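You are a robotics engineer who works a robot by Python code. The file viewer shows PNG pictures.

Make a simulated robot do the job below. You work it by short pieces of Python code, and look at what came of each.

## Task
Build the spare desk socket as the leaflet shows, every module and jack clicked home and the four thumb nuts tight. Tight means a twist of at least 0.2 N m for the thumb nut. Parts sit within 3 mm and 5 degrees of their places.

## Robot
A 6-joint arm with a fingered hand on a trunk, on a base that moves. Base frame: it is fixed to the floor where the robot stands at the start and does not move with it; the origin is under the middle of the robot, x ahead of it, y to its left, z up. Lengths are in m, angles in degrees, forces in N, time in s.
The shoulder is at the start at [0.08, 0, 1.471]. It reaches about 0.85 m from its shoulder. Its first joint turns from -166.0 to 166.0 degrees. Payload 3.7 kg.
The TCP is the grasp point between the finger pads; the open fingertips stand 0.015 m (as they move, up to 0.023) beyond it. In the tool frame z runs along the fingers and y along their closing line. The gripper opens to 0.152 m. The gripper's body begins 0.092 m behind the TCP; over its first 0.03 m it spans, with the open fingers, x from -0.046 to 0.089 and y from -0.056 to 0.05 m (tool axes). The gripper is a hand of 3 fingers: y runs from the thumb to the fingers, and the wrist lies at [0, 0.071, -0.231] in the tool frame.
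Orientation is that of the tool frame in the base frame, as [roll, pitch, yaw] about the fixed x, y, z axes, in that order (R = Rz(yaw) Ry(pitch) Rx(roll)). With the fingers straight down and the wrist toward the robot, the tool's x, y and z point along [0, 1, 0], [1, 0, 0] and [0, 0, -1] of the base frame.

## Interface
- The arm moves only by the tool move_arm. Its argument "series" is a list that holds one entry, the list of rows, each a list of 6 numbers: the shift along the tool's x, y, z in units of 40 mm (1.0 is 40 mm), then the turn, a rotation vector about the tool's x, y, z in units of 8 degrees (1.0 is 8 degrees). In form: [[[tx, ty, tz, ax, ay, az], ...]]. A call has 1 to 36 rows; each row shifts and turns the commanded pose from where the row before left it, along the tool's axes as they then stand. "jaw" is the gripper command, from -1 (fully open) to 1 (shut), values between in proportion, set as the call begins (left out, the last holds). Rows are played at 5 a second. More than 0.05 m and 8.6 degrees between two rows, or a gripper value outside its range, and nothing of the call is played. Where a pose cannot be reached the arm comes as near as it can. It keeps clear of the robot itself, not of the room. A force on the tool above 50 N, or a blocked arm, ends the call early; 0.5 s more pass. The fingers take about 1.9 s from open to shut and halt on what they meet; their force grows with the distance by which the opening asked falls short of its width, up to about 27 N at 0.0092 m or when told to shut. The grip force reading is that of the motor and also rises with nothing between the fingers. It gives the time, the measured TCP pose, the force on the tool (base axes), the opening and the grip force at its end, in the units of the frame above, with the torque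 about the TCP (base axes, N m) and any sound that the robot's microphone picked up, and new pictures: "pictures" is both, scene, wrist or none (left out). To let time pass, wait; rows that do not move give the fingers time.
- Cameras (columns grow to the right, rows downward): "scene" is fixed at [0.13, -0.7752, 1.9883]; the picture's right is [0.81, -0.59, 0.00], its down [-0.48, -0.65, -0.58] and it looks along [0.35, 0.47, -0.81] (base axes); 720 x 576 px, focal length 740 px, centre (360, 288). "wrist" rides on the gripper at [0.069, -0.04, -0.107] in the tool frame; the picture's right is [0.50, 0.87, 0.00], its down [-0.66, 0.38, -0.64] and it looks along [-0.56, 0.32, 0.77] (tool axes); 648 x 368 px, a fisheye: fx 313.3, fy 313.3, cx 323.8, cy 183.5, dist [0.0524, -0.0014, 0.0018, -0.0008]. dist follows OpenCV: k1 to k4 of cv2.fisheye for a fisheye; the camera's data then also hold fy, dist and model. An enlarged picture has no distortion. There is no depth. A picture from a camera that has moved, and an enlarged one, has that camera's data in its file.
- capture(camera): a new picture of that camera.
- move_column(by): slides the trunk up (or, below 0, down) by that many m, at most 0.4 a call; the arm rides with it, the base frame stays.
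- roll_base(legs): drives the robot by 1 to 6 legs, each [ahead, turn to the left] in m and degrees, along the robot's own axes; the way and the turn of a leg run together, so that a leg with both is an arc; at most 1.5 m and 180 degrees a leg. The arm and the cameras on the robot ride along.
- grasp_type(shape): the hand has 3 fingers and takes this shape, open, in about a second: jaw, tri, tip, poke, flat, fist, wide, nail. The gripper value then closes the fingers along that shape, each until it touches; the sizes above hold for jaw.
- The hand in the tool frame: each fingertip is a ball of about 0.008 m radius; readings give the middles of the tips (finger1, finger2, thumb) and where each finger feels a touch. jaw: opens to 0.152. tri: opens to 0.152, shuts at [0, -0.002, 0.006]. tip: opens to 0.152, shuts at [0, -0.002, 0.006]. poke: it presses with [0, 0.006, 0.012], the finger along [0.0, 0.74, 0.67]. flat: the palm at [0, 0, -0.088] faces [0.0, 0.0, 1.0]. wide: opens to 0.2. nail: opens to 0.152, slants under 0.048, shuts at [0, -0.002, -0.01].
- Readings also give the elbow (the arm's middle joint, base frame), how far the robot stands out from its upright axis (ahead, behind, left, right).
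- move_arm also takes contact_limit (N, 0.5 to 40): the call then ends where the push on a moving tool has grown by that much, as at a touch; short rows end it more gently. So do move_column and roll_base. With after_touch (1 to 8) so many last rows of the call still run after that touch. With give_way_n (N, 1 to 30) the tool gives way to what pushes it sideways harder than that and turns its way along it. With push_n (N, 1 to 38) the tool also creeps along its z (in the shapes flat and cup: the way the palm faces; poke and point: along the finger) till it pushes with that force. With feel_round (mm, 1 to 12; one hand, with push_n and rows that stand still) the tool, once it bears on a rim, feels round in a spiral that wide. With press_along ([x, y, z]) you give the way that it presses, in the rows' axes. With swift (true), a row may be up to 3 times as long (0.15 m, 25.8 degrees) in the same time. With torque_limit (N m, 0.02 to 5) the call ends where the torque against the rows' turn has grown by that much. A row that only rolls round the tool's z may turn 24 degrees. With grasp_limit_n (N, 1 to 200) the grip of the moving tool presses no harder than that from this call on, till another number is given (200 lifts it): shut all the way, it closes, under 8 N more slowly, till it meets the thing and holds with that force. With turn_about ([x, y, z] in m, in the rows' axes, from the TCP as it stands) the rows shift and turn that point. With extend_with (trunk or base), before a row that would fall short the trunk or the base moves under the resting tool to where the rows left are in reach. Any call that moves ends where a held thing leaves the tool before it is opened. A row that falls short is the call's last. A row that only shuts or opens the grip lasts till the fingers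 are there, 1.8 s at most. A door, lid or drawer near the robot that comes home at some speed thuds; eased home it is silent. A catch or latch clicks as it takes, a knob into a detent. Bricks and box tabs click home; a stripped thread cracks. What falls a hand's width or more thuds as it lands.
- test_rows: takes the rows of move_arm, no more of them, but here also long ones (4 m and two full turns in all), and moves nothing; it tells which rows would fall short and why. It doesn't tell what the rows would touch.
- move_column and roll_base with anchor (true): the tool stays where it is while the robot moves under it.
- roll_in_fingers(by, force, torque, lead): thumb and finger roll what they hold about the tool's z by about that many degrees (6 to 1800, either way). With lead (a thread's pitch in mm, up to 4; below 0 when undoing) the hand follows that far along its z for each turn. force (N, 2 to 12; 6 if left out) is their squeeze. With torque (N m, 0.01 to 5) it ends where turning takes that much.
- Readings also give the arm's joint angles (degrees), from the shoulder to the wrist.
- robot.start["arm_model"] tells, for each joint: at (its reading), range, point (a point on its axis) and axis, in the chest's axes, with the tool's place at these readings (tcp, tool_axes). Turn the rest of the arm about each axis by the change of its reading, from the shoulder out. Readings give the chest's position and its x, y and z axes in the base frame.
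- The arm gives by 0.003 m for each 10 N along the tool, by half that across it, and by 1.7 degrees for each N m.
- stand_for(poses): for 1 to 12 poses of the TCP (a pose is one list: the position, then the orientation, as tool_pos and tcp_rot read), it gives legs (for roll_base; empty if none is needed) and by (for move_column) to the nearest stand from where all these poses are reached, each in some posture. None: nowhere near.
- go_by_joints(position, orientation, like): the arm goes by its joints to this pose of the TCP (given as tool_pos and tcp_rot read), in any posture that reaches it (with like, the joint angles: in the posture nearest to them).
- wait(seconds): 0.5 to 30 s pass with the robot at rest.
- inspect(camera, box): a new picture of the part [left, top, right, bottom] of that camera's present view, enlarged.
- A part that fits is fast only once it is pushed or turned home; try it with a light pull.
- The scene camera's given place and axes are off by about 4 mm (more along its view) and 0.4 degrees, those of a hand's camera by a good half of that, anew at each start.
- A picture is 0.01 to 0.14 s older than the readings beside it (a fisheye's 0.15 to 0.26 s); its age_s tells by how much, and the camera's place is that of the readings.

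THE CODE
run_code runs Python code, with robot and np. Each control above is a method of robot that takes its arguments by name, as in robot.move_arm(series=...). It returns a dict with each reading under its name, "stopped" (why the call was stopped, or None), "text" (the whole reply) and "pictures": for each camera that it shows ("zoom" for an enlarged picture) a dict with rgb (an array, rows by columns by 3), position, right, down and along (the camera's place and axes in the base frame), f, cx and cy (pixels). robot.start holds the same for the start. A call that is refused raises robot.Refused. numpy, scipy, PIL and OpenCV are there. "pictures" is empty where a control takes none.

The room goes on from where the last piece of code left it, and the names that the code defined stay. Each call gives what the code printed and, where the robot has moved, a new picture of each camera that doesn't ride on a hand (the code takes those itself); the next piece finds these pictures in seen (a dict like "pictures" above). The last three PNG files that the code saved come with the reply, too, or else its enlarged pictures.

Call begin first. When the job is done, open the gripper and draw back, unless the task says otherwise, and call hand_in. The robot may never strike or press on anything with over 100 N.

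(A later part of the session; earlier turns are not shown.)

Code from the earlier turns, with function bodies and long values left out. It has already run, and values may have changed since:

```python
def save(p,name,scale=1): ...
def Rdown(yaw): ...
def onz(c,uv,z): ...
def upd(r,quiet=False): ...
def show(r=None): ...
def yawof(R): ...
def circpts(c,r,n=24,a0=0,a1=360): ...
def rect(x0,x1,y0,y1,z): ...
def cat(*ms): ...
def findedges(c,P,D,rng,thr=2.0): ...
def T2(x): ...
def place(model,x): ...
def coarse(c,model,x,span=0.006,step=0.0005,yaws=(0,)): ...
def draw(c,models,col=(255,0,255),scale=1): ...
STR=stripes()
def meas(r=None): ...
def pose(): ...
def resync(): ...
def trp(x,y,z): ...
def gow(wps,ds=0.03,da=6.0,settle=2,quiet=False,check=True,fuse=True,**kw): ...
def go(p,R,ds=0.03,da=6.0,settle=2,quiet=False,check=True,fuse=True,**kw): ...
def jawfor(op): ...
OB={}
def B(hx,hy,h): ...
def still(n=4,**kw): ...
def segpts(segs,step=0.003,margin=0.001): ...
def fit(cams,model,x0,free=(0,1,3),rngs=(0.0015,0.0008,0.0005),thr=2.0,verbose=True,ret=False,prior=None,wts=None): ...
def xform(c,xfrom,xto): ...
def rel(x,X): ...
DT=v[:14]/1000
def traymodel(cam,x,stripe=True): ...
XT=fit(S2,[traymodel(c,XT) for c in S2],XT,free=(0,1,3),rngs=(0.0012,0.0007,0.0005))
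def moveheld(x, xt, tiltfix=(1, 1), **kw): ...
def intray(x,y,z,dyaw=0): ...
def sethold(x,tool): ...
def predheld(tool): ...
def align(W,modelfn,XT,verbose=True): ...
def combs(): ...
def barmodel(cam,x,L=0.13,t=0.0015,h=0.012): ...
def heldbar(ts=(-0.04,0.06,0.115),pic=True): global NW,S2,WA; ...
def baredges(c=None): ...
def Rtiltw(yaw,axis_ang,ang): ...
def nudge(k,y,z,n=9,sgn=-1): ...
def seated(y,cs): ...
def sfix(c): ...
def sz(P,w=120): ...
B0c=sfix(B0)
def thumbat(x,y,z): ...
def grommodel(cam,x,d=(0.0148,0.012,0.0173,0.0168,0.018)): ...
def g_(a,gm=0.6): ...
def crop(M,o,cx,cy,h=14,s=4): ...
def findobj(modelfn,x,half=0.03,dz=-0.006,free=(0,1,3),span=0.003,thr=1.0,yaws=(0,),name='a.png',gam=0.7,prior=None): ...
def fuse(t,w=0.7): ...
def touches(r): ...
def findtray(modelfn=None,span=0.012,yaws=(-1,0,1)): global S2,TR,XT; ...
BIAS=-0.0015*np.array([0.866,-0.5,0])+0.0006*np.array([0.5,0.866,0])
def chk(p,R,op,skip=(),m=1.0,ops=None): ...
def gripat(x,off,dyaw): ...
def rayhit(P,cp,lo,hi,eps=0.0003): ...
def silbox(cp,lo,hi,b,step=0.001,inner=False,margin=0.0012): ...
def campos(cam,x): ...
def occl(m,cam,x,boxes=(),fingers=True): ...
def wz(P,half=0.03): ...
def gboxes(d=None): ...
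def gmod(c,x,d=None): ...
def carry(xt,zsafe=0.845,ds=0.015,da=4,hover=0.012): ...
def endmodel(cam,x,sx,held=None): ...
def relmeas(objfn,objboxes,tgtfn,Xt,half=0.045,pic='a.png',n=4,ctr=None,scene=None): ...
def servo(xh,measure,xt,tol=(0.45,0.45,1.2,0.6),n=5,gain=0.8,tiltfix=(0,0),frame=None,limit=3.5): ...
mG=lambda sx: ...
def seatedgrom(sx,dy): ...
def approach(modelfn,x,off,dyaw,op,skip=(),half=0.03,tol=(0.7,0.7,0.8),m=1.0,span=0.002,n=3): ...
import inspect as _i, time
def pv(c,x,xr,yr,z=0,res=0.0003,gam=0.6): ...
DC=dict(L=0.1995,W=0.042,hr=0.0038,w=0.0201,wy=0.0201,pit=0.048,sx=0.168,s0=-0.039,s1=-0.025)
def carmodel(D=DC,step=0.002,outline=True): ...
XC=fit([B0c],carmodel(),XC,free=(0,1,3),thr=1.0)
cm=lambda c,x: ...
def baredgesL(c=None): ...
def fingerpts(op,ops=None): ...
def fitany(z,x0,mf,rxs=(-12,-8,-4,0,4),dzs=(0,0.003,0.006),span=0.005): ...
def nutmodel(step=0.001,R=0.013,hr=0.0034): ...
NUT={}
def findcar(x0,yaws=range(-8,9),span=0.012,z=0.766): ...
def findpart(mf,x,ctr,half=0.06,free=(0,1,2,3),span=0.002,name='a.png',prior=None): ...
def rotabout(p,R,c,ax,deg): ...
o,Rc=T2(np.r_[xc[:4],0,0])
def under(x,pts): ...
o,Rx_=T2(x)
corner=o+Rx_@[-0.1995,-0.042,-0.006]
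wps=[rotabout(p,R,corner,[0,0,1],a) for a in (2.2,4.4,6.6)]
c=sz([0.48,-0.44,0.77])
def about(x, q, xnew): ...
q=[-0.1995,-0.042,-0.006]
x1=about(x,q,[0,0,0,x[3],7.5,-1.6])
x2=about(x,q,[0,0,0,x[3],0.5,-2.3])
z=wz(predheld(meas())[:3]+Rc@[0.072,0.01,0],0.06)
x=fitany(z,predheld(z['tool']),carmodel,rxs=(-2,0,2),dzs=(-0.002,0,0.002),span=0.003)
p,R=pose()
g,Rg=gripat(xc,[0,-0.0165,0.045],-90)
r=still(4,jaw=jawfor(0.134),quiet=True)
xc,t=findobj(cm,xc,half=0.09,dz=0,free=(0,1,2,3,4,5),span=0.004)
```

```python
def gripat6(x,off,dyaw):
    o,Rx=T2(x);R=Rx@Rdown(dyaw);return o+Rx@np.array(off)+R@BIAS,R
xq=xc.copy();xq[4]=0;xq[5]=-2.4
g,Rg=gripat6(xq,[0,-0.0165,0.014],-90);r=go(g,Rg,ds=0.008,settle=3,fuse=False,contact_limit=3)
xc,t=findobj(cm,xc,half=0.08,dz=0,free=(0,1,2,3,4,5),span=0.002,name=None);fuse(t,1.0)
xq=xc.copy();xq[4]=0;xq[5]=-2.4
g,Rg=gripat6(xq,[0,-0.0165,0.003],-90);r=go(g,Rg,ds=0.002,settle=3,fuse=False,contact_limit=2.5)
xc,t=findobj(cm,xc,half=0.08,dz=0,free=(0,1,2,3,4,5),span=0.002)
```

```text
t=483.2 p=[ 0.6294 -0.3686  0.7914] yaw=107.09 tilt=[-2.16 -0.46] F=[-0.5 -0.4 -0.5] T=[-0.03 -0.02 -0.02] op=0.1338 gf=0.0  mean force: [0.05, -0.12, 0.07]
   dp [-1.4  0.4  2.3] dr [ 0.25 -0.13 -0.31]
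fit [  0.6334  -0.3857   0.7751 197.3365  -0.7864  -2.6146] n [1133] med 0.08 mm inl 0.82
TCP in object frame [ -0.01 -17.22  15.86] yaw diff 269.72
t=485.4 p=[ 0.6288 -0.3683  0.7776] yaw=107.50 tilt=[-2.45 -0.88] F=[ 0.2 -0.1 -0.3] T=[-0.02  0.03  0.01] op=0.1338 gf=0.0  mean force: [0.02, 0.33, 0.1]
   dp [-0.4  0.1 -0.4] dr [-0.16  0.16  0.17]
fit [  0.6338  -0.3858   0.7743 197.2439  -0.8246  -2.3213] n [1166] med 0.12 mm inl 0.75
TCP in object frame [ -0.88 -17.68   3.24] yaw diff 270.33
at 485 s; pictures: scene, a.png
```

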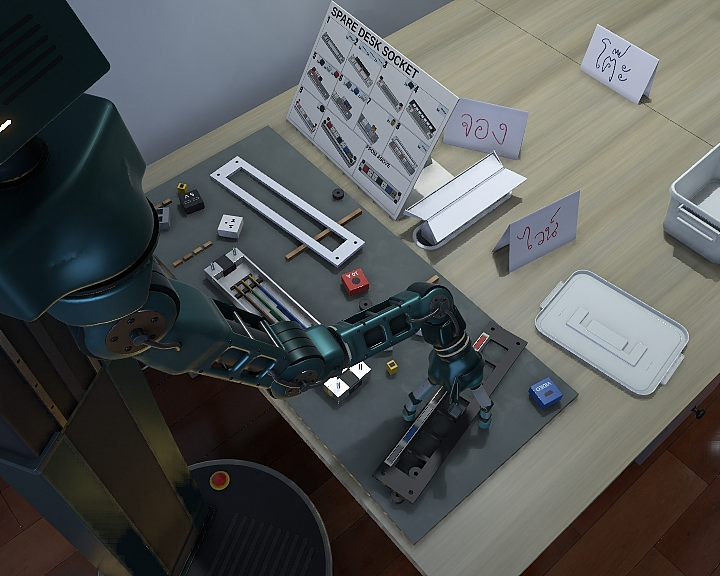

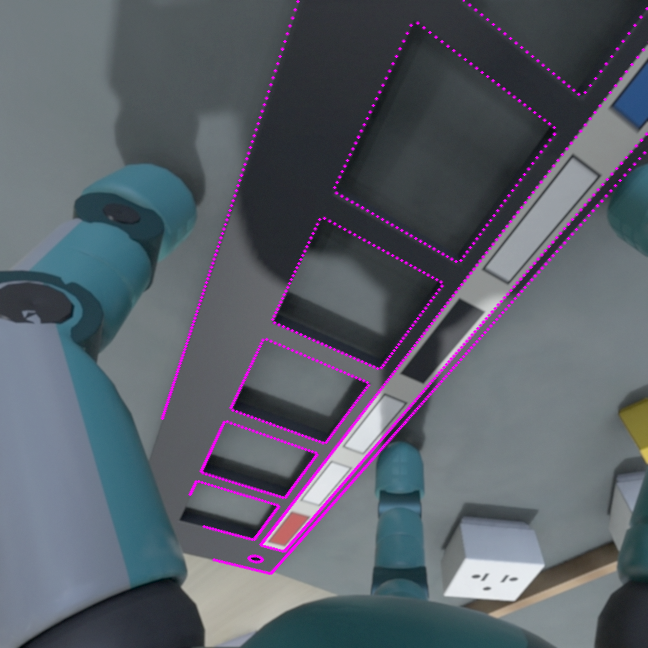

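```python
p,R=pose();r=go(p+[0,0,-0.0012],R,ds=0.002,settle=2,fuse=False)
r=still(9,jaw=jawfor(0.095),grasp_limit_n=9);print(r['fingertips'])
xc,t=findobj(cm,xc,half=0.08,dz=0,free=(0,1,2,3,4,5),span=0.005,name=None);sethold(xc,t)
p,R=pose();r=go(p+[0,0,0.005],R,ds=0.0015,settle=4,fuse=False);print(r['fingertips'])
xc,t=findobj(cm,predheld(meas()),half=0.08,dz=0,free=(0,1,2,3,4,5),span=0.003)
```

```text
t=486.1 p=[ 0.6309 -0.3684  0.7773] yaw=107.60 tilt=[-2.48 -0.79] F=[-0.6  0.   2.5] T=[ 0.08 -0.05  0.05] op=0.1338 gf=0.1  mean force: [-0.27, 0.05, 1.29] | touch: [-, [-0.0723, 0.036, 0.0131], -]
   dp [1.7 0.  0.5] dr [-0.06  0.19  0.26]
t=489.0 p=[ 0.6311 -0.3681  0.7774] yaw=107.60 tilt=[-2.32 -0.63] F=[0.  1.  1.9] T=[ 0.17 -0.16  0.01] op=0.0995 gf=8.7  mean force: [0.86, 0.79, 2.25] | touch: [[0.047, 0.0208, 0.0056], [-0.0512, 0.0229, 0.0096], [0.0003, -0.0621, 0.0054]]
   dp [1.9 0.3 0.6] dr [0.1  0.03 0.26]
[[0.0478, 0.0273, 0.0061], [-0.0488, 0.0283, 0.0062], [-0.0007, -0.0685, 0.0061]]
fit [  0.6352  -0.3893   0.7733 198.2178  -0.7711  -1.9951] n [1123] med 0.11 mm inl 0.78
TCP in object frame [ -2.22 -21.17   3.94] yaw diff 269.41
t=491.1 p=[ 0.6294 -0.3686  0.7813] yaw=107.60 tilt=[-2.57 -0.82] F=[ 0.   0.5 -1.3] T=[ 0.06 -0.01  0.  ] op=0.0995 gf=8.7  mean force: [-0.06, 0.05, -1.62] | touch: [[0.0474, 0.0213, 0.0063], [-0.0491, 0.0221, 0.006], [-0.0001, -0.062, 0.0055]]
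   dp [ 0.2 -0.2 -0.5] dr [-0.09  0.29  0.26]
[[0.0478, 0.0273, 0.0061], [-0.0488, 0.0283, 0.0062], [-0.0007, -0.0685, 0.0061]]
fit [   0.6337   -0.3897    0.7769 -161.8907   -0.8465   -2.5454] n [1135] med 0.11 mm inl 0.79
TCP in object frame [ -2.33 -21.23   3.94] yaw diff 269.49
at 491 s; pictures: scene, a.png
```

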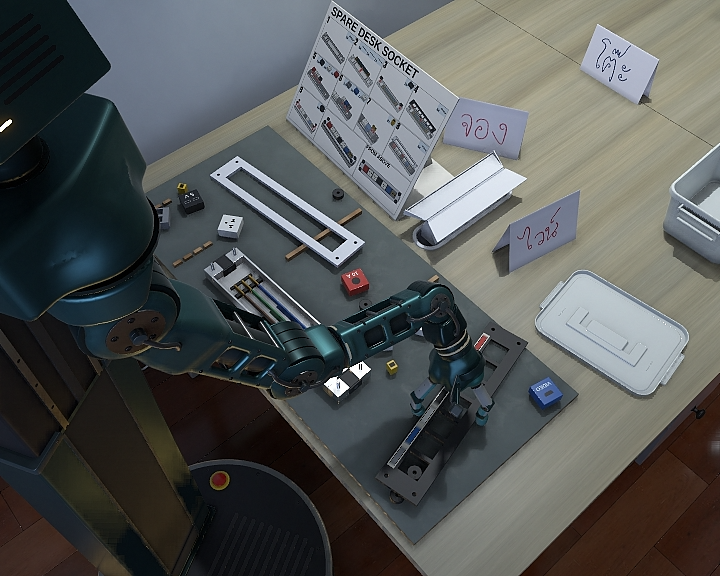

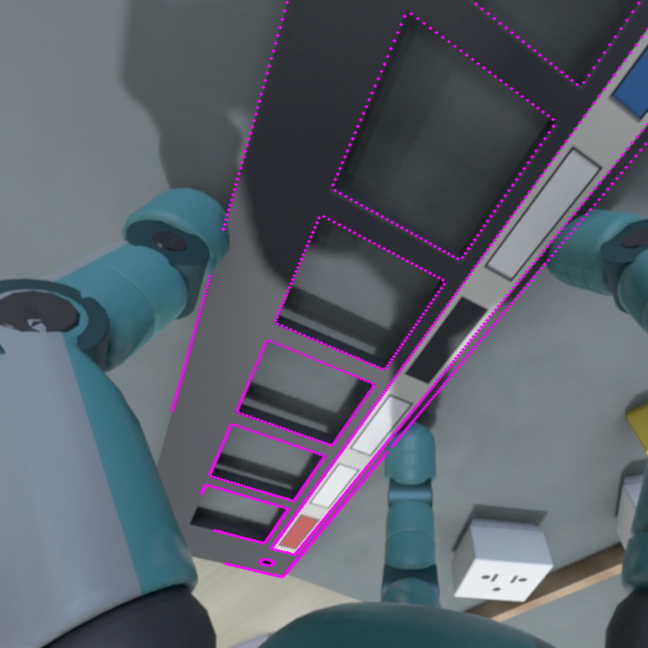

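```python
sethold(xc,t);fuse(t,1.0)
p,R=pose();r=go(p+[0,0,0.03],R,ds=0.005,settle=0,quiet=True)
p,R=pose();r=go(p+[0,0,0.05],Rdown(yawof(R)),ds=0.008,settle=2)
assert not r['stopped']
r=carry(intray(0,0,0.058,0),zsafe=0.86,ds=0.012,da=3,hover=0.006)
z=wz(predheld(meas())[:3],0.09);xh=predheld(z['tool']);xh=fit([z],cm(z,xh),xh,free=(0,1,2,3,4,5),thr=1.0)
print(np.round(rel(xh,XT)[0]*1000,1),xh[3]-XT[3])
save(draw(dict(z,rgb=g_(z['rgb'],0.7)),place(cm(z,xh),xh)),'a.png')
S=[sz(trp(-0.15,0,0.03)),sz(trp(0.15,0,0.03))]
save(np.hstack([draw(dict(c,rgb=g_(c['rgb'],0.7)),[place(carmodel(),xh),place(traymodel(c,XT),XT)]) for c in S]),'b.png')
```

```text
t=495.1 p=[ 0.6302 -0.3698  0.8616] yaw=107.70 tilt=[0.26 0.19] F=[ 0.1 -0.2 -1.6] T=[0.01 0.02 0.  ] op=0.1000 gf=8.8  mean force: [0.19, 0.22, -1.44] | touch: [[0.0474, 0.0196, 0.0058], [-0.0502, 0.0222, 0.0058], [0.0003, -0.0618, 0.0046]]
   dp [ 0.4 -1.   1.1] dr [ 0.19 -0.26  0.1 ]
t=504.1 p=[ 0.4644 -0.0504  0.8367] yaw=-173.50 tilt=[ 0.23 -0.28] F=[ 0.1 -0.4 -1.3] T=[0.04 0.02 0.02] op=0.0984 gf=9.0  mean force: [-0.01, -0.01, -1.78] | touch: [[0.047, 0.0203, 0.0066], [-0.0487, 0.0218, 0.0062], [0.0007, -0.0631, 0.0051]]
   dp [1.  0.5 0.2] dr [-0.27 -0.23 -0.31]
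fit [  0.4852  -0.05     0.8319 -82.9248   0.4033  -0.0342] n [1081] med 0.11 mm inl 0.75
[-0.5  0.5 63.6] -0.26907555293799135
at 504 s; pictures: scene, a.png, b.png
```

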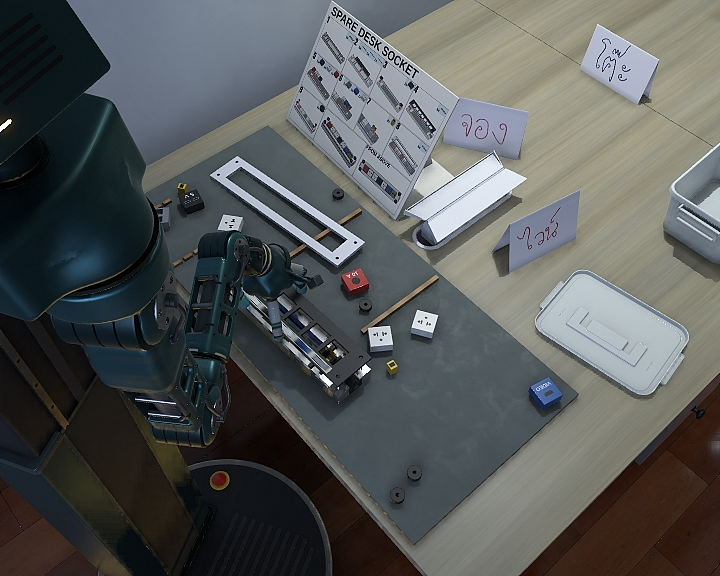

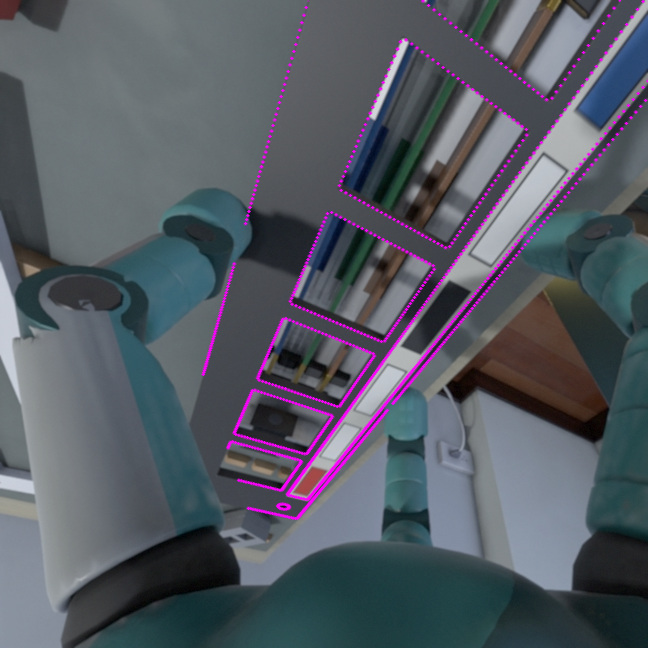

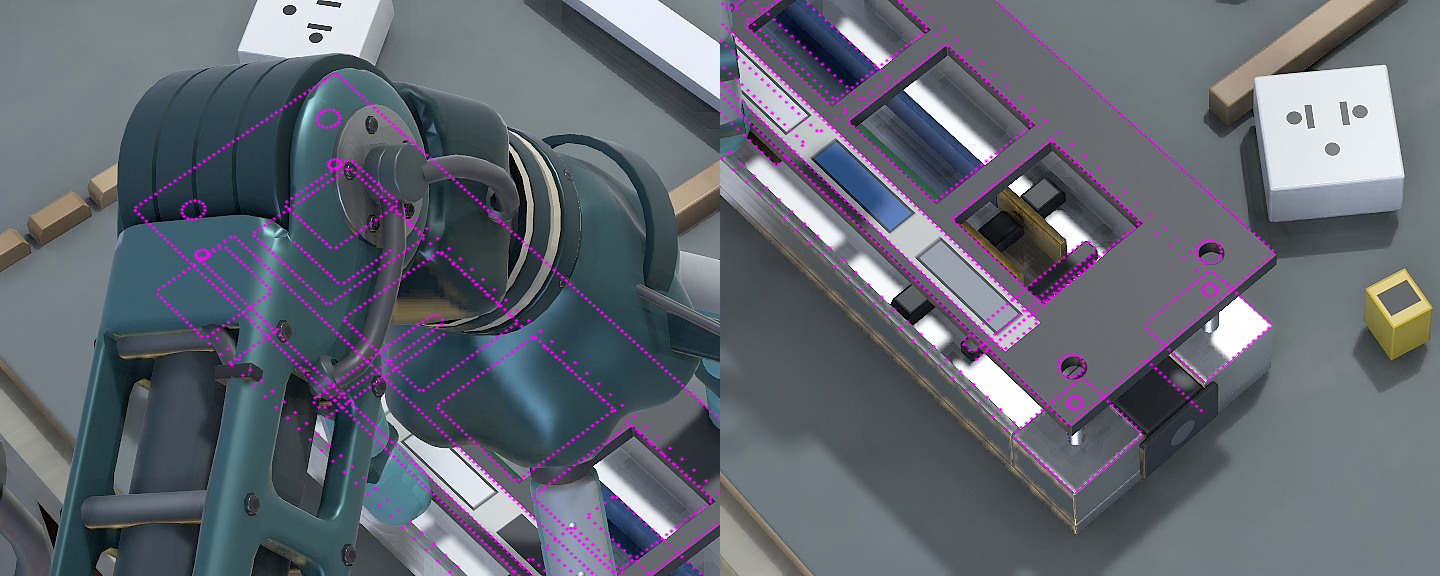

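```python
def edgeoffs(c,x,segs,rng=0.0006):
    out=[]
    for a,b in segs:
        m=occl(segpts([(a,b)],0.001),c,x)
        if len(m[0])<5: out.append(np.nan);continue
        P,D=place(m,x);k=c['f']/((P-c['position'])@c['along'])
        ok,e,n=findedges(c,P,D,max(2,rng*np.median(k)),1.0)
        if ok.sum()<5: out.append(np.nan);continue
        o,R=T2(x);Q=np.array([onz(c,u,P[i,2]) for i,u in enumerate(e)])[ok];L=(Q-o)@R
        ax=1 if abs(a[1]-b[1])<1e-9 else 0
        out.append(np.median(L[:,ax])*1000)
    return np.round(out,2)
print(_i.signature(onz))
D=DC
print('outline (y-,x+,y+,x-)',edgeoffs(B0c,XC,rect(-D['L'],D['L'],-D['W'],D['W'],0)))
print('strip',edgeoffs(B0c,XC,rect(-D['sx'],D['sx'],D['s0'],D['s1'],0)))
for i in range(7): print(i,edgeoffs(B0c,XC,rect((i-3)*D['pit']-D['w'],(i-3)*D['pit']+D['w'],-D['wy'],D['wy'],0))-[0,(i-3)*48,0,(i-3)*48])
print('wrist outline',edgeoffs(z,xh,rect(-D['L'],D['L'],-D['W'],D['W'],0)))
print('wrist strip',edgeoffs(z,xh,rect(-D['sx'],D['sx'],D['s0'],D['s1'],0)))
for i in range(6): print(i,edgeoffs(z,xh,rect((i-3)*D['pit']-D['w'],(i-3)*D['pit']+D['w'],-D['wy'],D['wy'],0))-[0,(i-3)*48,0,(i-3)*48])
print(predheld(z['tool']),xh)
zz=wz(xh[:3]+T2(xh)[1]@[0.048,-0.02,0],0.03);save(g_(zz['rgb'],0.7),'a.png',1.4)
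```

```text
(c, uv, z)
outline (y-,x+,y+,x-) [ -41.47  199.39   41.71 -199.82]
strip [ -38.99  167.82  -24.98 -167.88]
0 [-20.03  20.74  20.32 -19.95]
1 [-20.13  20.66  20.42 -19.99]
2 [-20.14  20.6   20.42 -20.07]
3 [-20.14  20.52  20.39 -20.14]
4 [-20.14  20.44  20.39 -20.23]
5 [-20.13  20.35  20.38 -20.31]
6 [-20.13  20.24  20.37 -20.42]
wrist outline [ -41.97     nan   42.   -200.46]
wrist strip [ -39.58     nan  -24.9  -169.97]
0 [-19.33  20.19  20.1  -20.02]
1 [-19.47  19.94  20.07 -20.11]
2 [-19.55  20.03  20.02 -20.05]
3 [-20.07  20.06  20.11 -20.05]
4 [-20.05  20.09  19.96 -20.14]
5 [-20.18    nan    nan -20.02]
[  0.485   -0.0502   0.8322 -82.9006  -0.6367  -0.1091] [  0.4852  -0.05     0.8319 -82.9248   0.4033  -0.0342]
at 504 s; pictures: a.png
```

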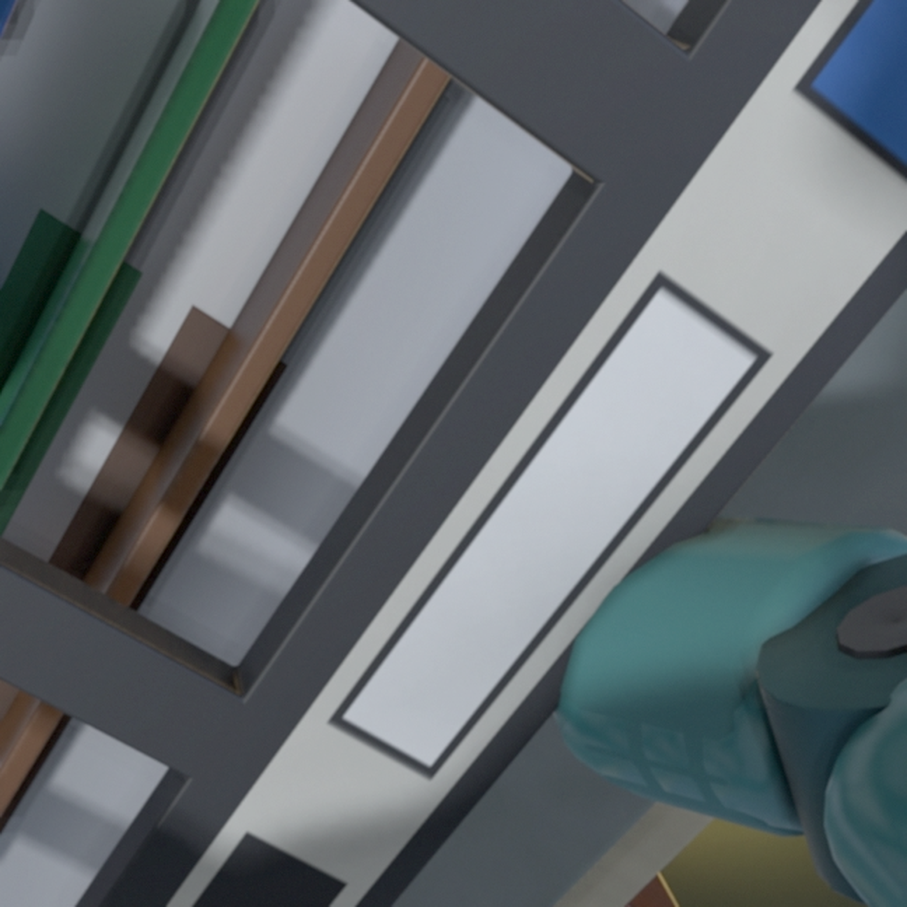

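```python
def platem(c,x,outer,holes,T,extra=None,step=0.0015,hr=0.0038,xr=(-1,1)):
    cp=campos(c,x);segs=[]
    for (x0,x1,y0,y1),sg in [(outer,1)]+[(h,-1) for h in holes]:
        for (a,b),n in zip(rect(x0,x1,y0,y1,0),([0,-1,0],[1,0,0],[0,1,0],[-1,0,0])):
            a=np.array(a);b=np.array(b);n=np.array(n)*sg;v=cp-(a+b)/2;s=v@n
            wd=s*T/max(v[2],1e-3)
            if s<=0 or wd>0.0012: segs.append((a,b))
            if s>0 and wd>0.0004:
                d=(b-a)/np.linalg.norm(b-a);cut=0 if sg>0 else 0.004
                segs.append((a+[0,0,-T]+d*cut,b+[0,0,-T]-d*cut))
    ms=[segpts(segs+(extra or []),step)]+[circpts((a*0.1855,b*0.028,0),hr,16) for a in (-1,1) for b in (-1,1)]
    m=cat(*ms);k=(m[0][:,0]>xr[0])&(m[0][:,0]<xr[1])
    return occl((m[0][k],m[1][k]),c,x)
WIN=[((i-3)*0.048-0.0202,(i-3)*0.048+0.0202,-0.0202,0.0202) for i in range(7)]
def carm(c,x,xr=(-1,1)): return platem(c,x,(-0.1995,0.1995,-0.0418,0.0418),WIN,0.006,extra=rect(-0.168,0.168,-0.039,-0.025,0.0003),xr=xr)
def carmeas(mf=carm,pic=True,xr=(0.03,1),zw=None):
    z=wz(predheld(meas())[:3],0.09);xw=predheld(z['tool'])
    xw=fit([z],mf(z,xw,(-0.11,0.11)),xw,free=(0,1,2,3,4,5),rngs=(0.0008,0.0005),thr=1.0,verbose=False);sethold(xw,z['tool'])
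    S=[sz(trp(0.14,0,0.03)),sz(trp(0.07,0,0.03))]
    xs=fit(S,[mf(c,xw,xr) for c in S],xw,free=(0,1,3),rngs=(0.0012,0.0007,0.0005),thr=1.0,verbose=False)
    xs6=fit(S,[mf(c,xs,xr) for c in S],xs,free=(0,1,3,4,5),rngs=(0.0005,),thr=1.0,verbose=False)
    for n,x in (('wrist',xw),('scene',xs),('scene5',xs6)):
        o,R=T2(x);E=[np.round(T2(XT)[1].T@(o+R@[s*0.1855,0,0]-XT[:3])*1000-[s*185.5,0,0],2) for s in (-1,1)]
        print(n,'L',E[0],'R',E[1],'tilt',np.round(x[4:],2))
    if pic:
        save(draw(dict(z,rgb=g_(z['rgb'],0.7)),place(mf(z,xw),xw)),'a.png')
        c=S[0];save(draw(dict(c,rgb=g_(c['rgb'],0.7)),[place(mf(c,xs,xr),xs)],scale=2),'b.png')
    return xw,xs,z,S
xw,xs,z,S=carmeas()
```

```text
wrist L [-0.32  1.51 63.18] R [-0.33  0.24 64.64] tilt [-0.58 -0.23]
scene L [ 0.73  1.36 63.18] R [ 0.72 -0.71 64.64] tilt [-0.58 -0.23]
scene5 L [ 0.53  1.43 63.88] R [ 0.52 -0.35 63.93] tilt [ 0.58 -0.01]
at 504 s; pictures: a.png, b.png
```

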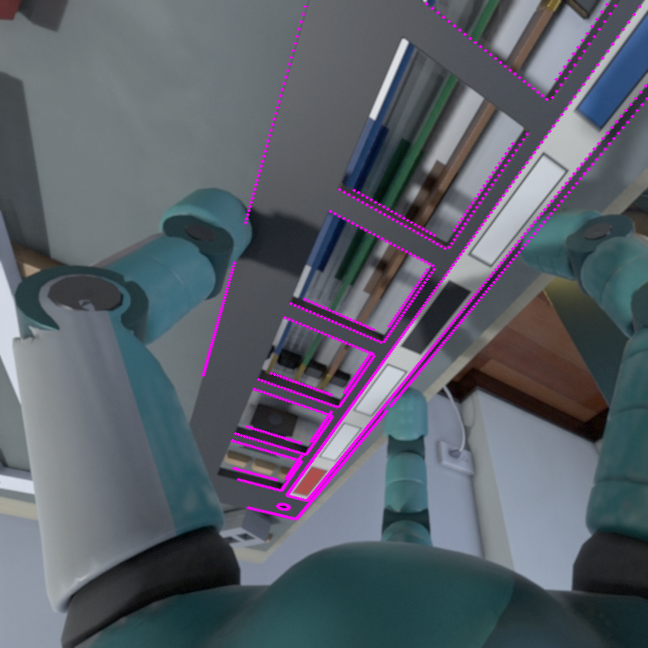

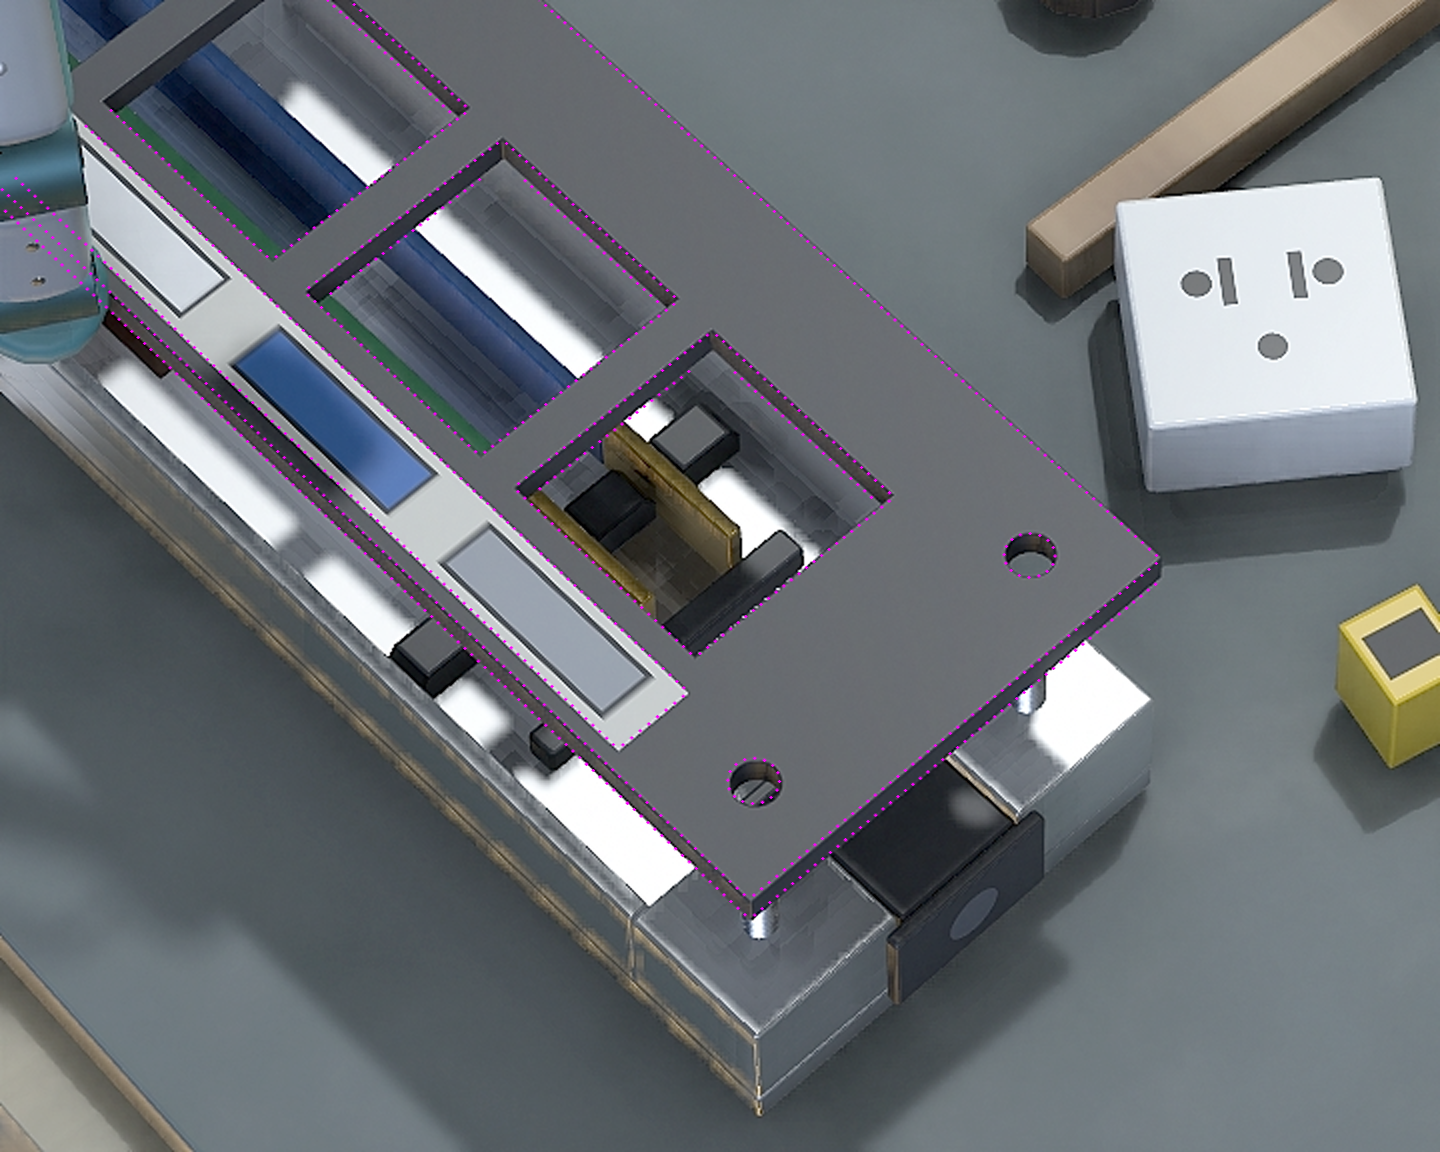

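```python
def est(xw,xs):
    x=xs.copy();x[4]=0;x[5]=xw[5]*0.5;return x
x=est(xw,xs);x[3]+=0.02
moveheld(x,intray(0,0,0.0495,0),ds=0.002,contact_limit=2.5)
xw,xs,z,S=carmeas(pic=False)
save(g_(z['rgb'],0.7),'a.png')
```

```text
t=507.0 p=[ 0.4645 -0.0492  0.8224] yaw=-173.00 tilt=[ 0.24 -0.27] F=[-0.6  0.1 -1.3] T=[ 0.01  0.03 -0.01] op=0.0986 gf=9.1  mean force: [0.0, 0.34, -1.64] | touch: [[0.0469, 0.0211, 0.0061], [-0.0474, 0.0221, 0.006], [-0.0002, -0.063, 0.0048]]
   dp [0.9 0.8 0.2] dr [-0.22 -0.11  0.07]
wrist L [-1.69  0.61 48.6 ] R [-1.7   2.57 50.97] tilt [-0.63 -0.37]
scene L [-0.39  0.27 48.6 ] R [-0.4   1.78 50.97] tilt [-0.63 -0.37]
scene5 L [-0.54  0.59 49.12] R [-0.55  2.03 50.45] tilt [ 0.45 -0.21]
at 507 s; pictures: scene, a.png
```

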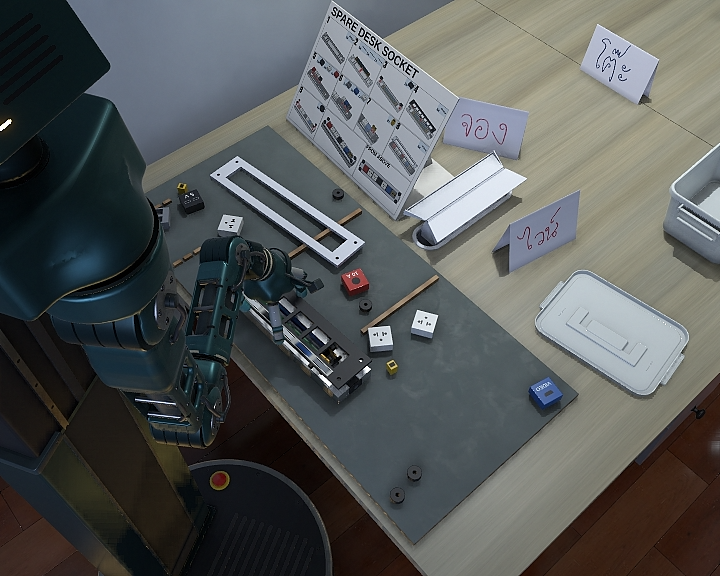

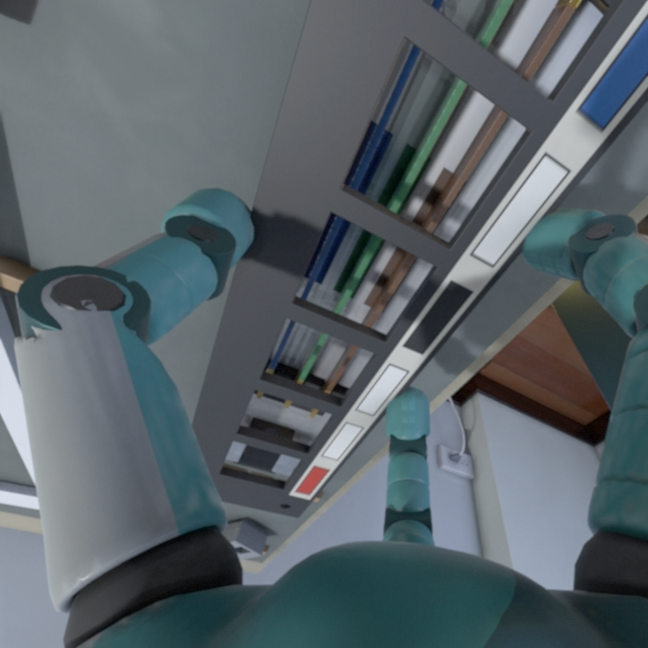

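```python
print(DT)
def carboxes():
    b=[((-.1995,.0202,-.006),(.1995,.042,0)),((-.1995,-.042,-.006),(.1995,-.0202,0)),((-.1995,-.042,-.006),(-.164,.042,0)),((.164,-.042,-.006),(.1995,.042,0))]
    return b+[(((i-2.5)*.048-.0038,-.042,-.006),((i-2.5)*.048+.0038,.042,0)) for i in range(6)]
def hide(m,cam,x,xh,bs,eps=-0.0007):
    P,_=place(m,x);p,R=T2(xh);L=(P-p)@R;cp=campos(cam,xh);keep=np.ones(len(P),bool)
    for lo,hi in bs: keep&=~rayhit(L,cp,np.array(lo)+eps,np.array(hi)-eps)
    return m[0][keep],m[1][keep]
m=hide(occl(traymodel(z,XT),z,XT),z,XT,xw,carboxes())
zz=wz(xw[:3]+T2(xw)[1]@[0.03,0,-0.02],0.05);xw2=predheld(zz['tool'])
m2=hide(occl(traymodel(zz,XT),zz,XT),zz,XT,xw2,carboxes())
save(draw(dict(zz,rgb=g_(zz['rgb'],0.7)),place(m2,XT)),'a.png',1.4)
```

```text
[0.199  0.1718 0.0416 0.0128 0.0199 0.1854 0.0279 0.041  0.     0.131  0.1363 0.0058 0.0265 0.0384]
at 507 s; pictures: a.png
```

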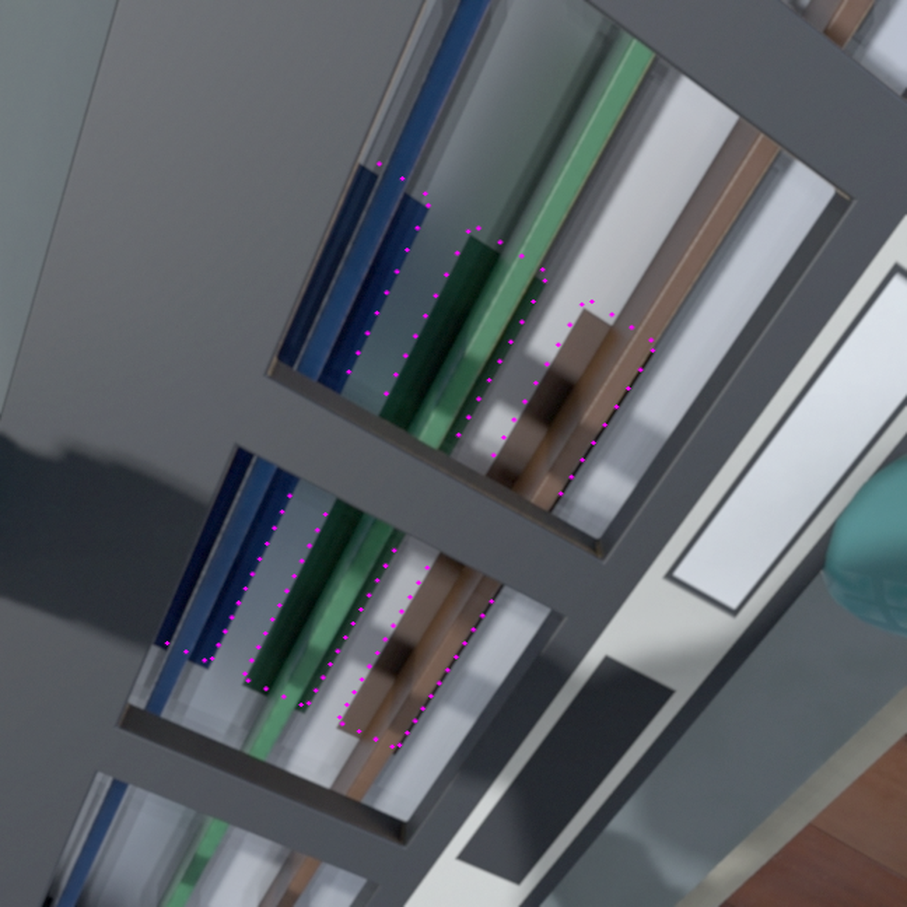

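```python
def carwrist(bs=None):
    zz=wz(predheld(meas())[:3]+T2(XT)[1]@[0.03,0,-0.02],0.05);x2=predheld(zz['tool'])
    m=hide(occl(STR,zz,XT),zz,XT,x2,bs or carboxes());m=(m[0],m[1])
    x=coarse(zz,m,XT,0.0025,0.00025);x=fit([zz],m,x,free=(0,1),rngs=(0.0006,0.0004),thr=1.0,verbose=False)
    c2=xform(zz,x,XT);q=np.round(rel(predheld(c2['tool']),XT)[0]*1000,2);print('wrist-rel centre',q);return q
def ends(x):
    o,R=T2(x);return np.array([T2(XT)[1].T@(o+R@[s*0.1855,0,0]-XT[:3])*1000-[s*185.5,0,0] for s in (-1,1)])
carwrist()
for i in range(5):
    x=est(xw,xs);E=ends(x);print(np.round(E,2).tolist())
    if np.abs(E[:,:2]).max()<0.45: break
    xt=intray(0,0,0.0495,0);xt[2]=x[2];d=(xt[3]-x[3]+180)%360-180
    xt[:3]=x[:3]+0.8*(xt[:3]-x[:3]);xt[3]=x[3]+0.7*d
    moveheld(x,xt,tiltfix=(0,0.7),ds=0.002,contact_limit=2.5,quiet=True)
    xw,xs,z,S=carmeas(pic=False);carwrist()
```

```text
wrist-rel centre [-0.45  2.   49.79]
[[-0.39, 0.28, 49.19], [-0.4, 1.77, 50.38]]
wrist L [-1.36 -0.28 48.07] R [-1.36  1.5  49.71] tilt [-0.79 -0.25]
scene L [-0.8  -0.62 48.07] R [-0.8   0.65 49.71] tilt [-0.79 -0.25]
scene5 L [-1.12 -0.54 49.2 ] R [-1.12  1.13 48.58] tilt [0.37 0.1 ]
wrist-rel centre [-0.82  0.57 48.89]
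[[-0.8, -0.61, 48.48], [-0.8, 0.64, 49.3]]
wrist L [-0.71  0.3  50.19] R [-0.72  2.57 50.29] tilt [-0.28 -0.02]
scene L [ 0.71 -3.35 50.19] R [ 0.66  2.66 50.29] tilt [-0.28 -0.02]
scene5 L [ 0.6  -0.84 50.49] R [ 0.6   1.26 49.98] tilt [0.68 0.08]
wrist-rel centre [ 0.61  0.96 50.24]
[[0.71, -3.34, 50.21], [0.66, 2.66, 50.26]]
wrist L [-0.77  1.89 49.98] R [-0.78 -1.01 48.44] tilt [-0.58  0.24]
scene L [-0.2   2.34 49.98] R [-0.22 -1.37 48.44] tilt [-0.58  0.24]
scene5 L [-0.41  2.39 50.75] R [-0.44 -1.   47.67] tilt [0.51 0.48]
wrist-rel centre [-0.23  1.08 49.21]
[[-0.2, 2.33, 49.59], [-0.22, -1.37, 48.83]]
wrist L [-2.   -0.79 50.22] R [-2.  -0.  49.3] tilt [-0.68  0.14]
scene L [-2.95 -0.32 50.22] R [-2.96 -1.24 49.3 ] tilt [-0.68  0.14]
scene5 L [-3.86 -1.24 53.58] R [-3.94  0.   45.95] tilt [0.16 1.18]
wrist-rel centre [-0.22 -0.35 49.76]
[[-2.95, -0.32, 49.99], [-2.96, -1.24, 49.53]]
wrist L [ 0.42  0.43 48.58] R [ 0.42  1.36 49.22] tilt [-0.91 -0.1 ]
scene L [-0.28 -2.66 48.58] R [-0.3   1.28 49.22] tilt [-0.91 -0.1 ]
scene5 L [-1.45 -1.13 51.47] R [-1.5   1.05 46.33] tilt [0.55 0.79]
wrist-rel centre [ 1.79  0.82 48.9 ]
at 515 s; pictures: scene, 848_zoom.png, 849_zoom.png, 850_zoom.png
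```

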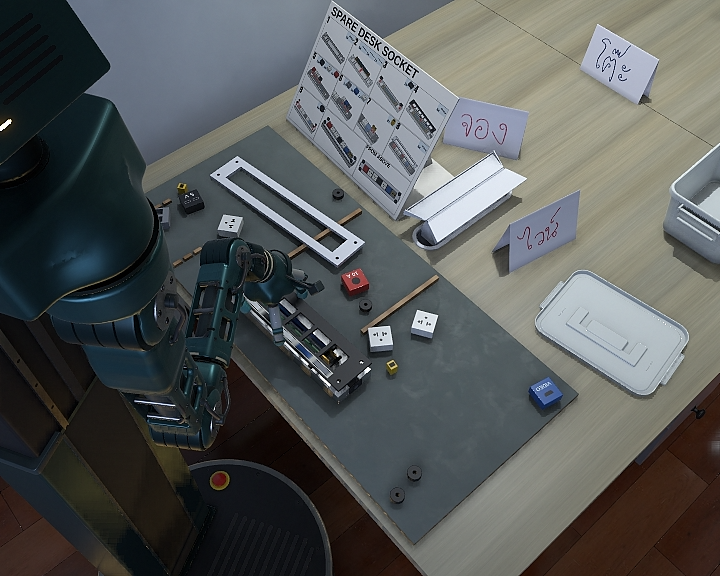

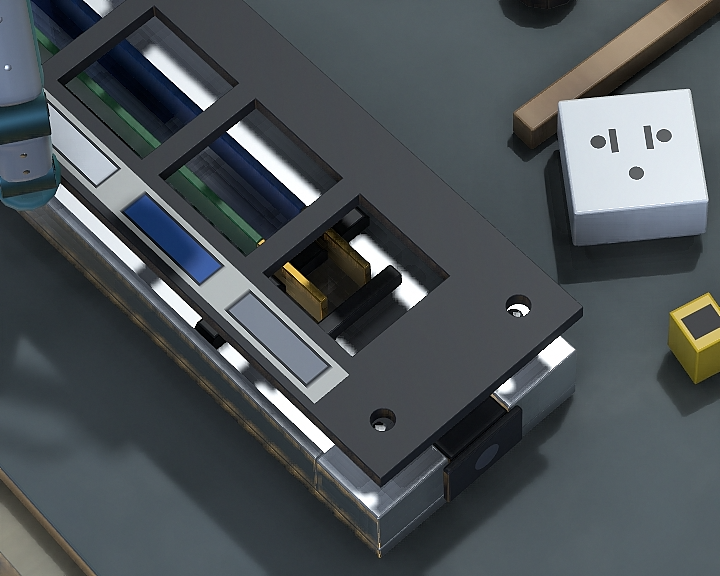

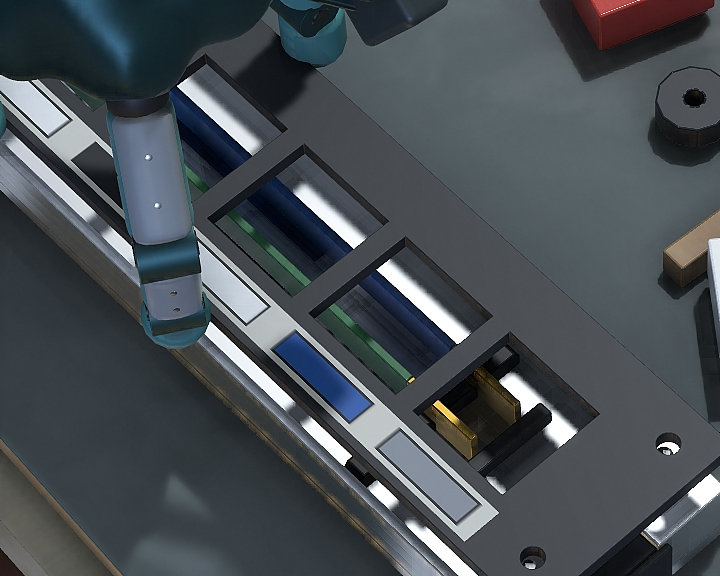

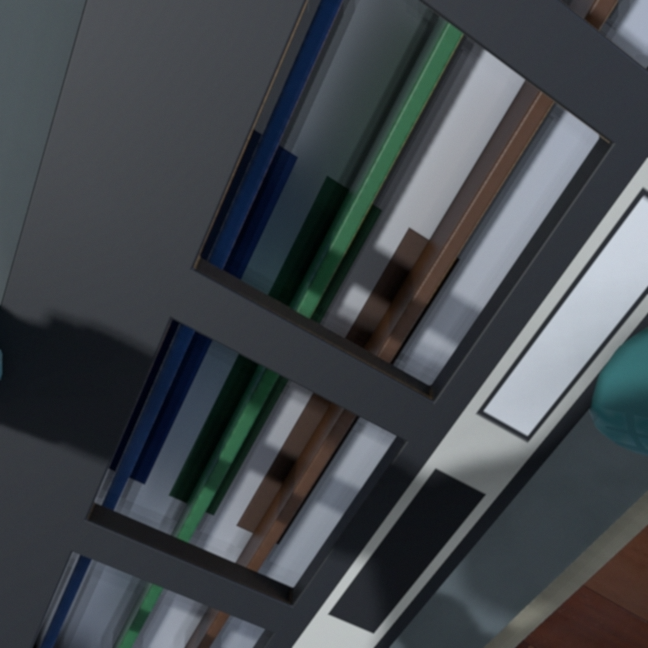

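```python
def carmeas(mf=carm,pic=False,xr=(0.03,1),bs=None,rx=0.4):
    z=wz(predheld(meas())[:3],0.09);xw=predheld(z['tool'])
    xw=fit([z],mf(z,xw,(-0.11,0.11)),xw,free=(0,1,2,3,4,5),rngs=(0.0006,0.0004),thr=1.0,verbose=False);sethold(xw,z['tool'])
    c=sz(trp(0.125,0,0.04));x=xw.copy();x[4]=rx;x[5]+=0.1
    m=mf(c,x,xr);m2=(m[0]-[0.12,0,0],m[1]);x[:3]+=T2(x)[1]@[0.12,0,0]
    x=coarse(c,m2,x,0.003,0.0002,yaws=(-0.2,0,0.2));x=fit([c],m2,x,free=(0,1,3),rngs=(0.0005,0.0004),thr=1.0,verbose=False);x[:3]-=T2(x)[1]@[0.12,0,0]
    print('wrist',np.round(ends(xw),2).tolist(),'scene',np.round(ends(x),2).tolist())
    if pic: save(draw(dict(c,rgb=g_(c['rgb'],0.7)),[place(m,x)],scale=2),'b.png')
    return xw,x
xw,xs=carmeas(pic=True);q=carwrist()
```

```text
wrist [[0.43, 0.32, 48.63], [0.43, 1.33, 49.18]] scene [[1.91, 0.42, 48.96], [1.91, -0.24, 48.85]]
wrist-rel centre [ 1.81  0.73 48.91]
at 515 s; pictures: b.png
```

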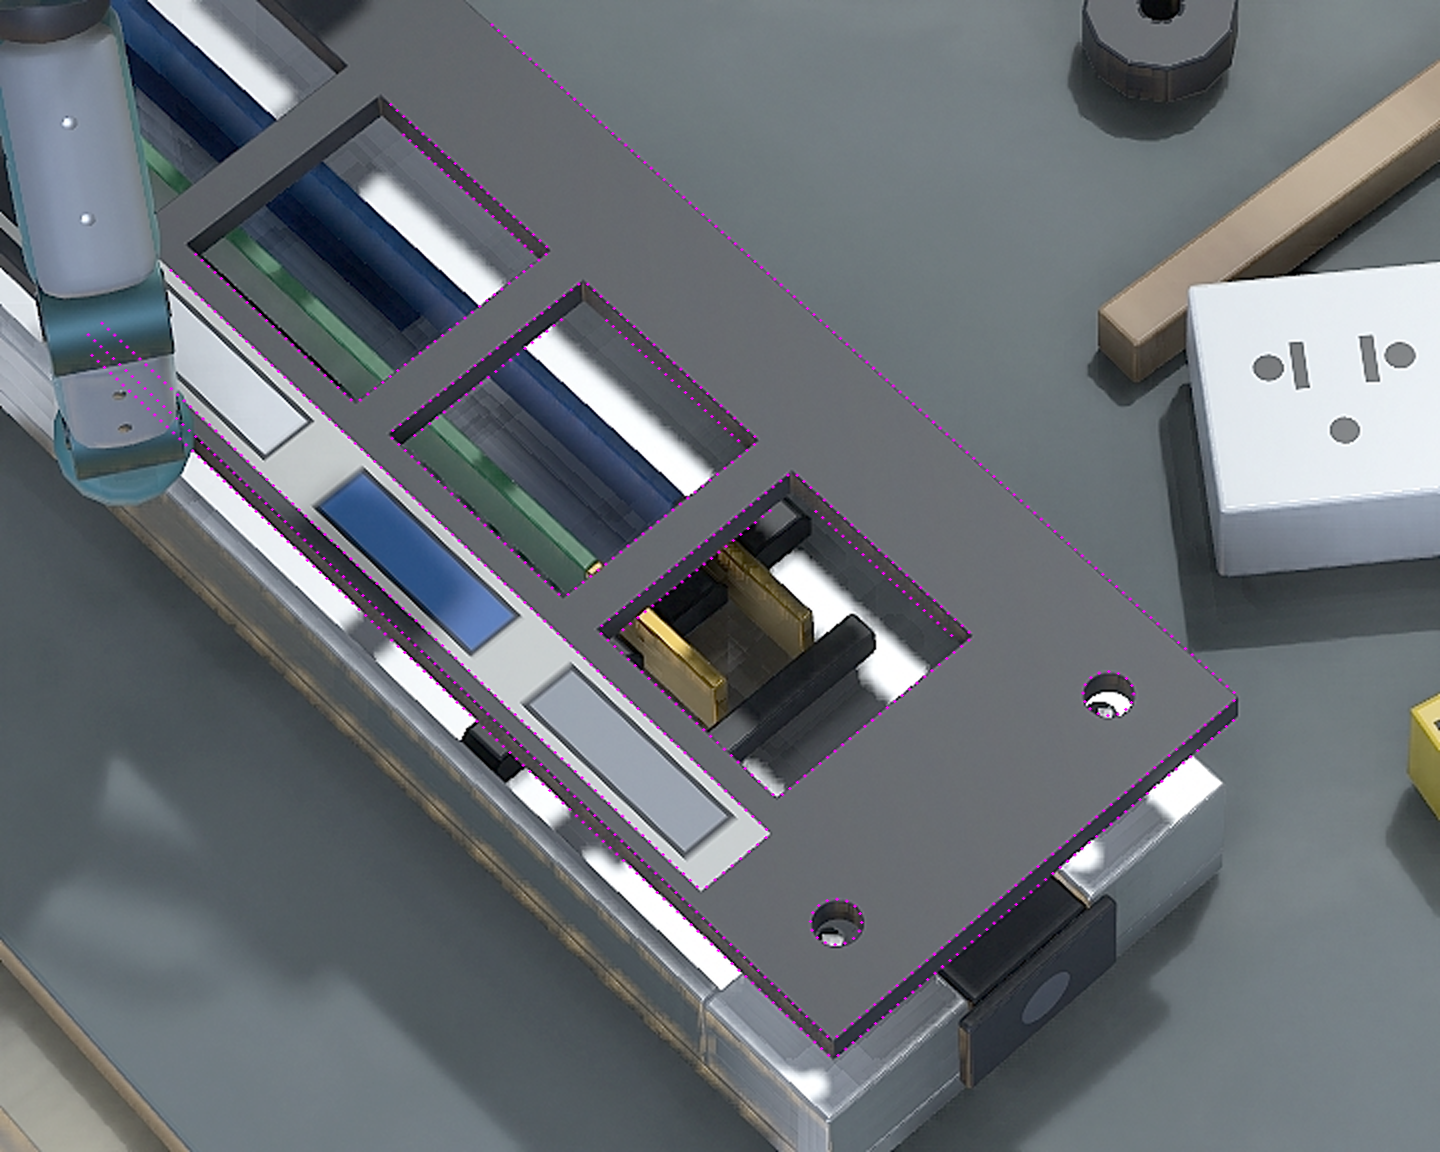

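```python
def shift(d,**kw):
    p,R=pose();kw.setdefault('settle',3);kw.setdefault('ds',0.002);kw.setdefault('quiet',True)
    return go(p+T2(XT)[1]@(np.array(d)/1000.),R,fuse=False,**kw)
for i in range(5):
    E=ends(xs);e=E.mean(0)
    if np.abs(E[:,:2]).max()<0.5: break
    dy=np.degrees((E[1,1]-E[0,1])/371)
    xt=xs.copy();xt[:3]-=T2(XT)[1]@[e[0]*0.8e-3,e[1]*0.8e-3,0]
    if abs(dy)>0.12: xt[3]-=dy*0.5
    moveheld(xs,xt,tiltfix=(0,0),ds=0.002,contact_limit=2.5,quiet=True,settle=3)
    xw,xs=carmeas();q=carwrist()
show()
```

```text
wrist [[-0.23, 1.18, 48.46], [-0.23, 2.0, 47.06]] scene [[0.2, 1.68, 48.78], [0.19, 1.38, 46.73]]
wrist-rel centre [ 0.68  1.42 47.76]
wrist [[-0.85, 0.32, 49.52], [-0.85, 1.37, 48.72]] scene [[0.19, 0.16, 49.84], [0.19, -0.45, 48.39]]
wrist-rel centre [ 0.2   0.28 49.12]
t=517.3 p=[ 0.4639 -0.0494  0.8211] yaw=-173.00 tilt=[0.19 0.12] F=[ 0.7  0.4 -0.4] T=[-0.04  0.02  0.01] op=0.0988 gf=8.9  mean force: [0.4, 0.01, -1.38] | touch: [[0.047, 0.0206, 0.0062], [-0.0478, 0.0219, 0.0068], [0.0003, -0.0629, 0.0055]]
at 517 s; pictures: scene, 860_zoom.png, 861_zoom.png, 862_zoom.png
```

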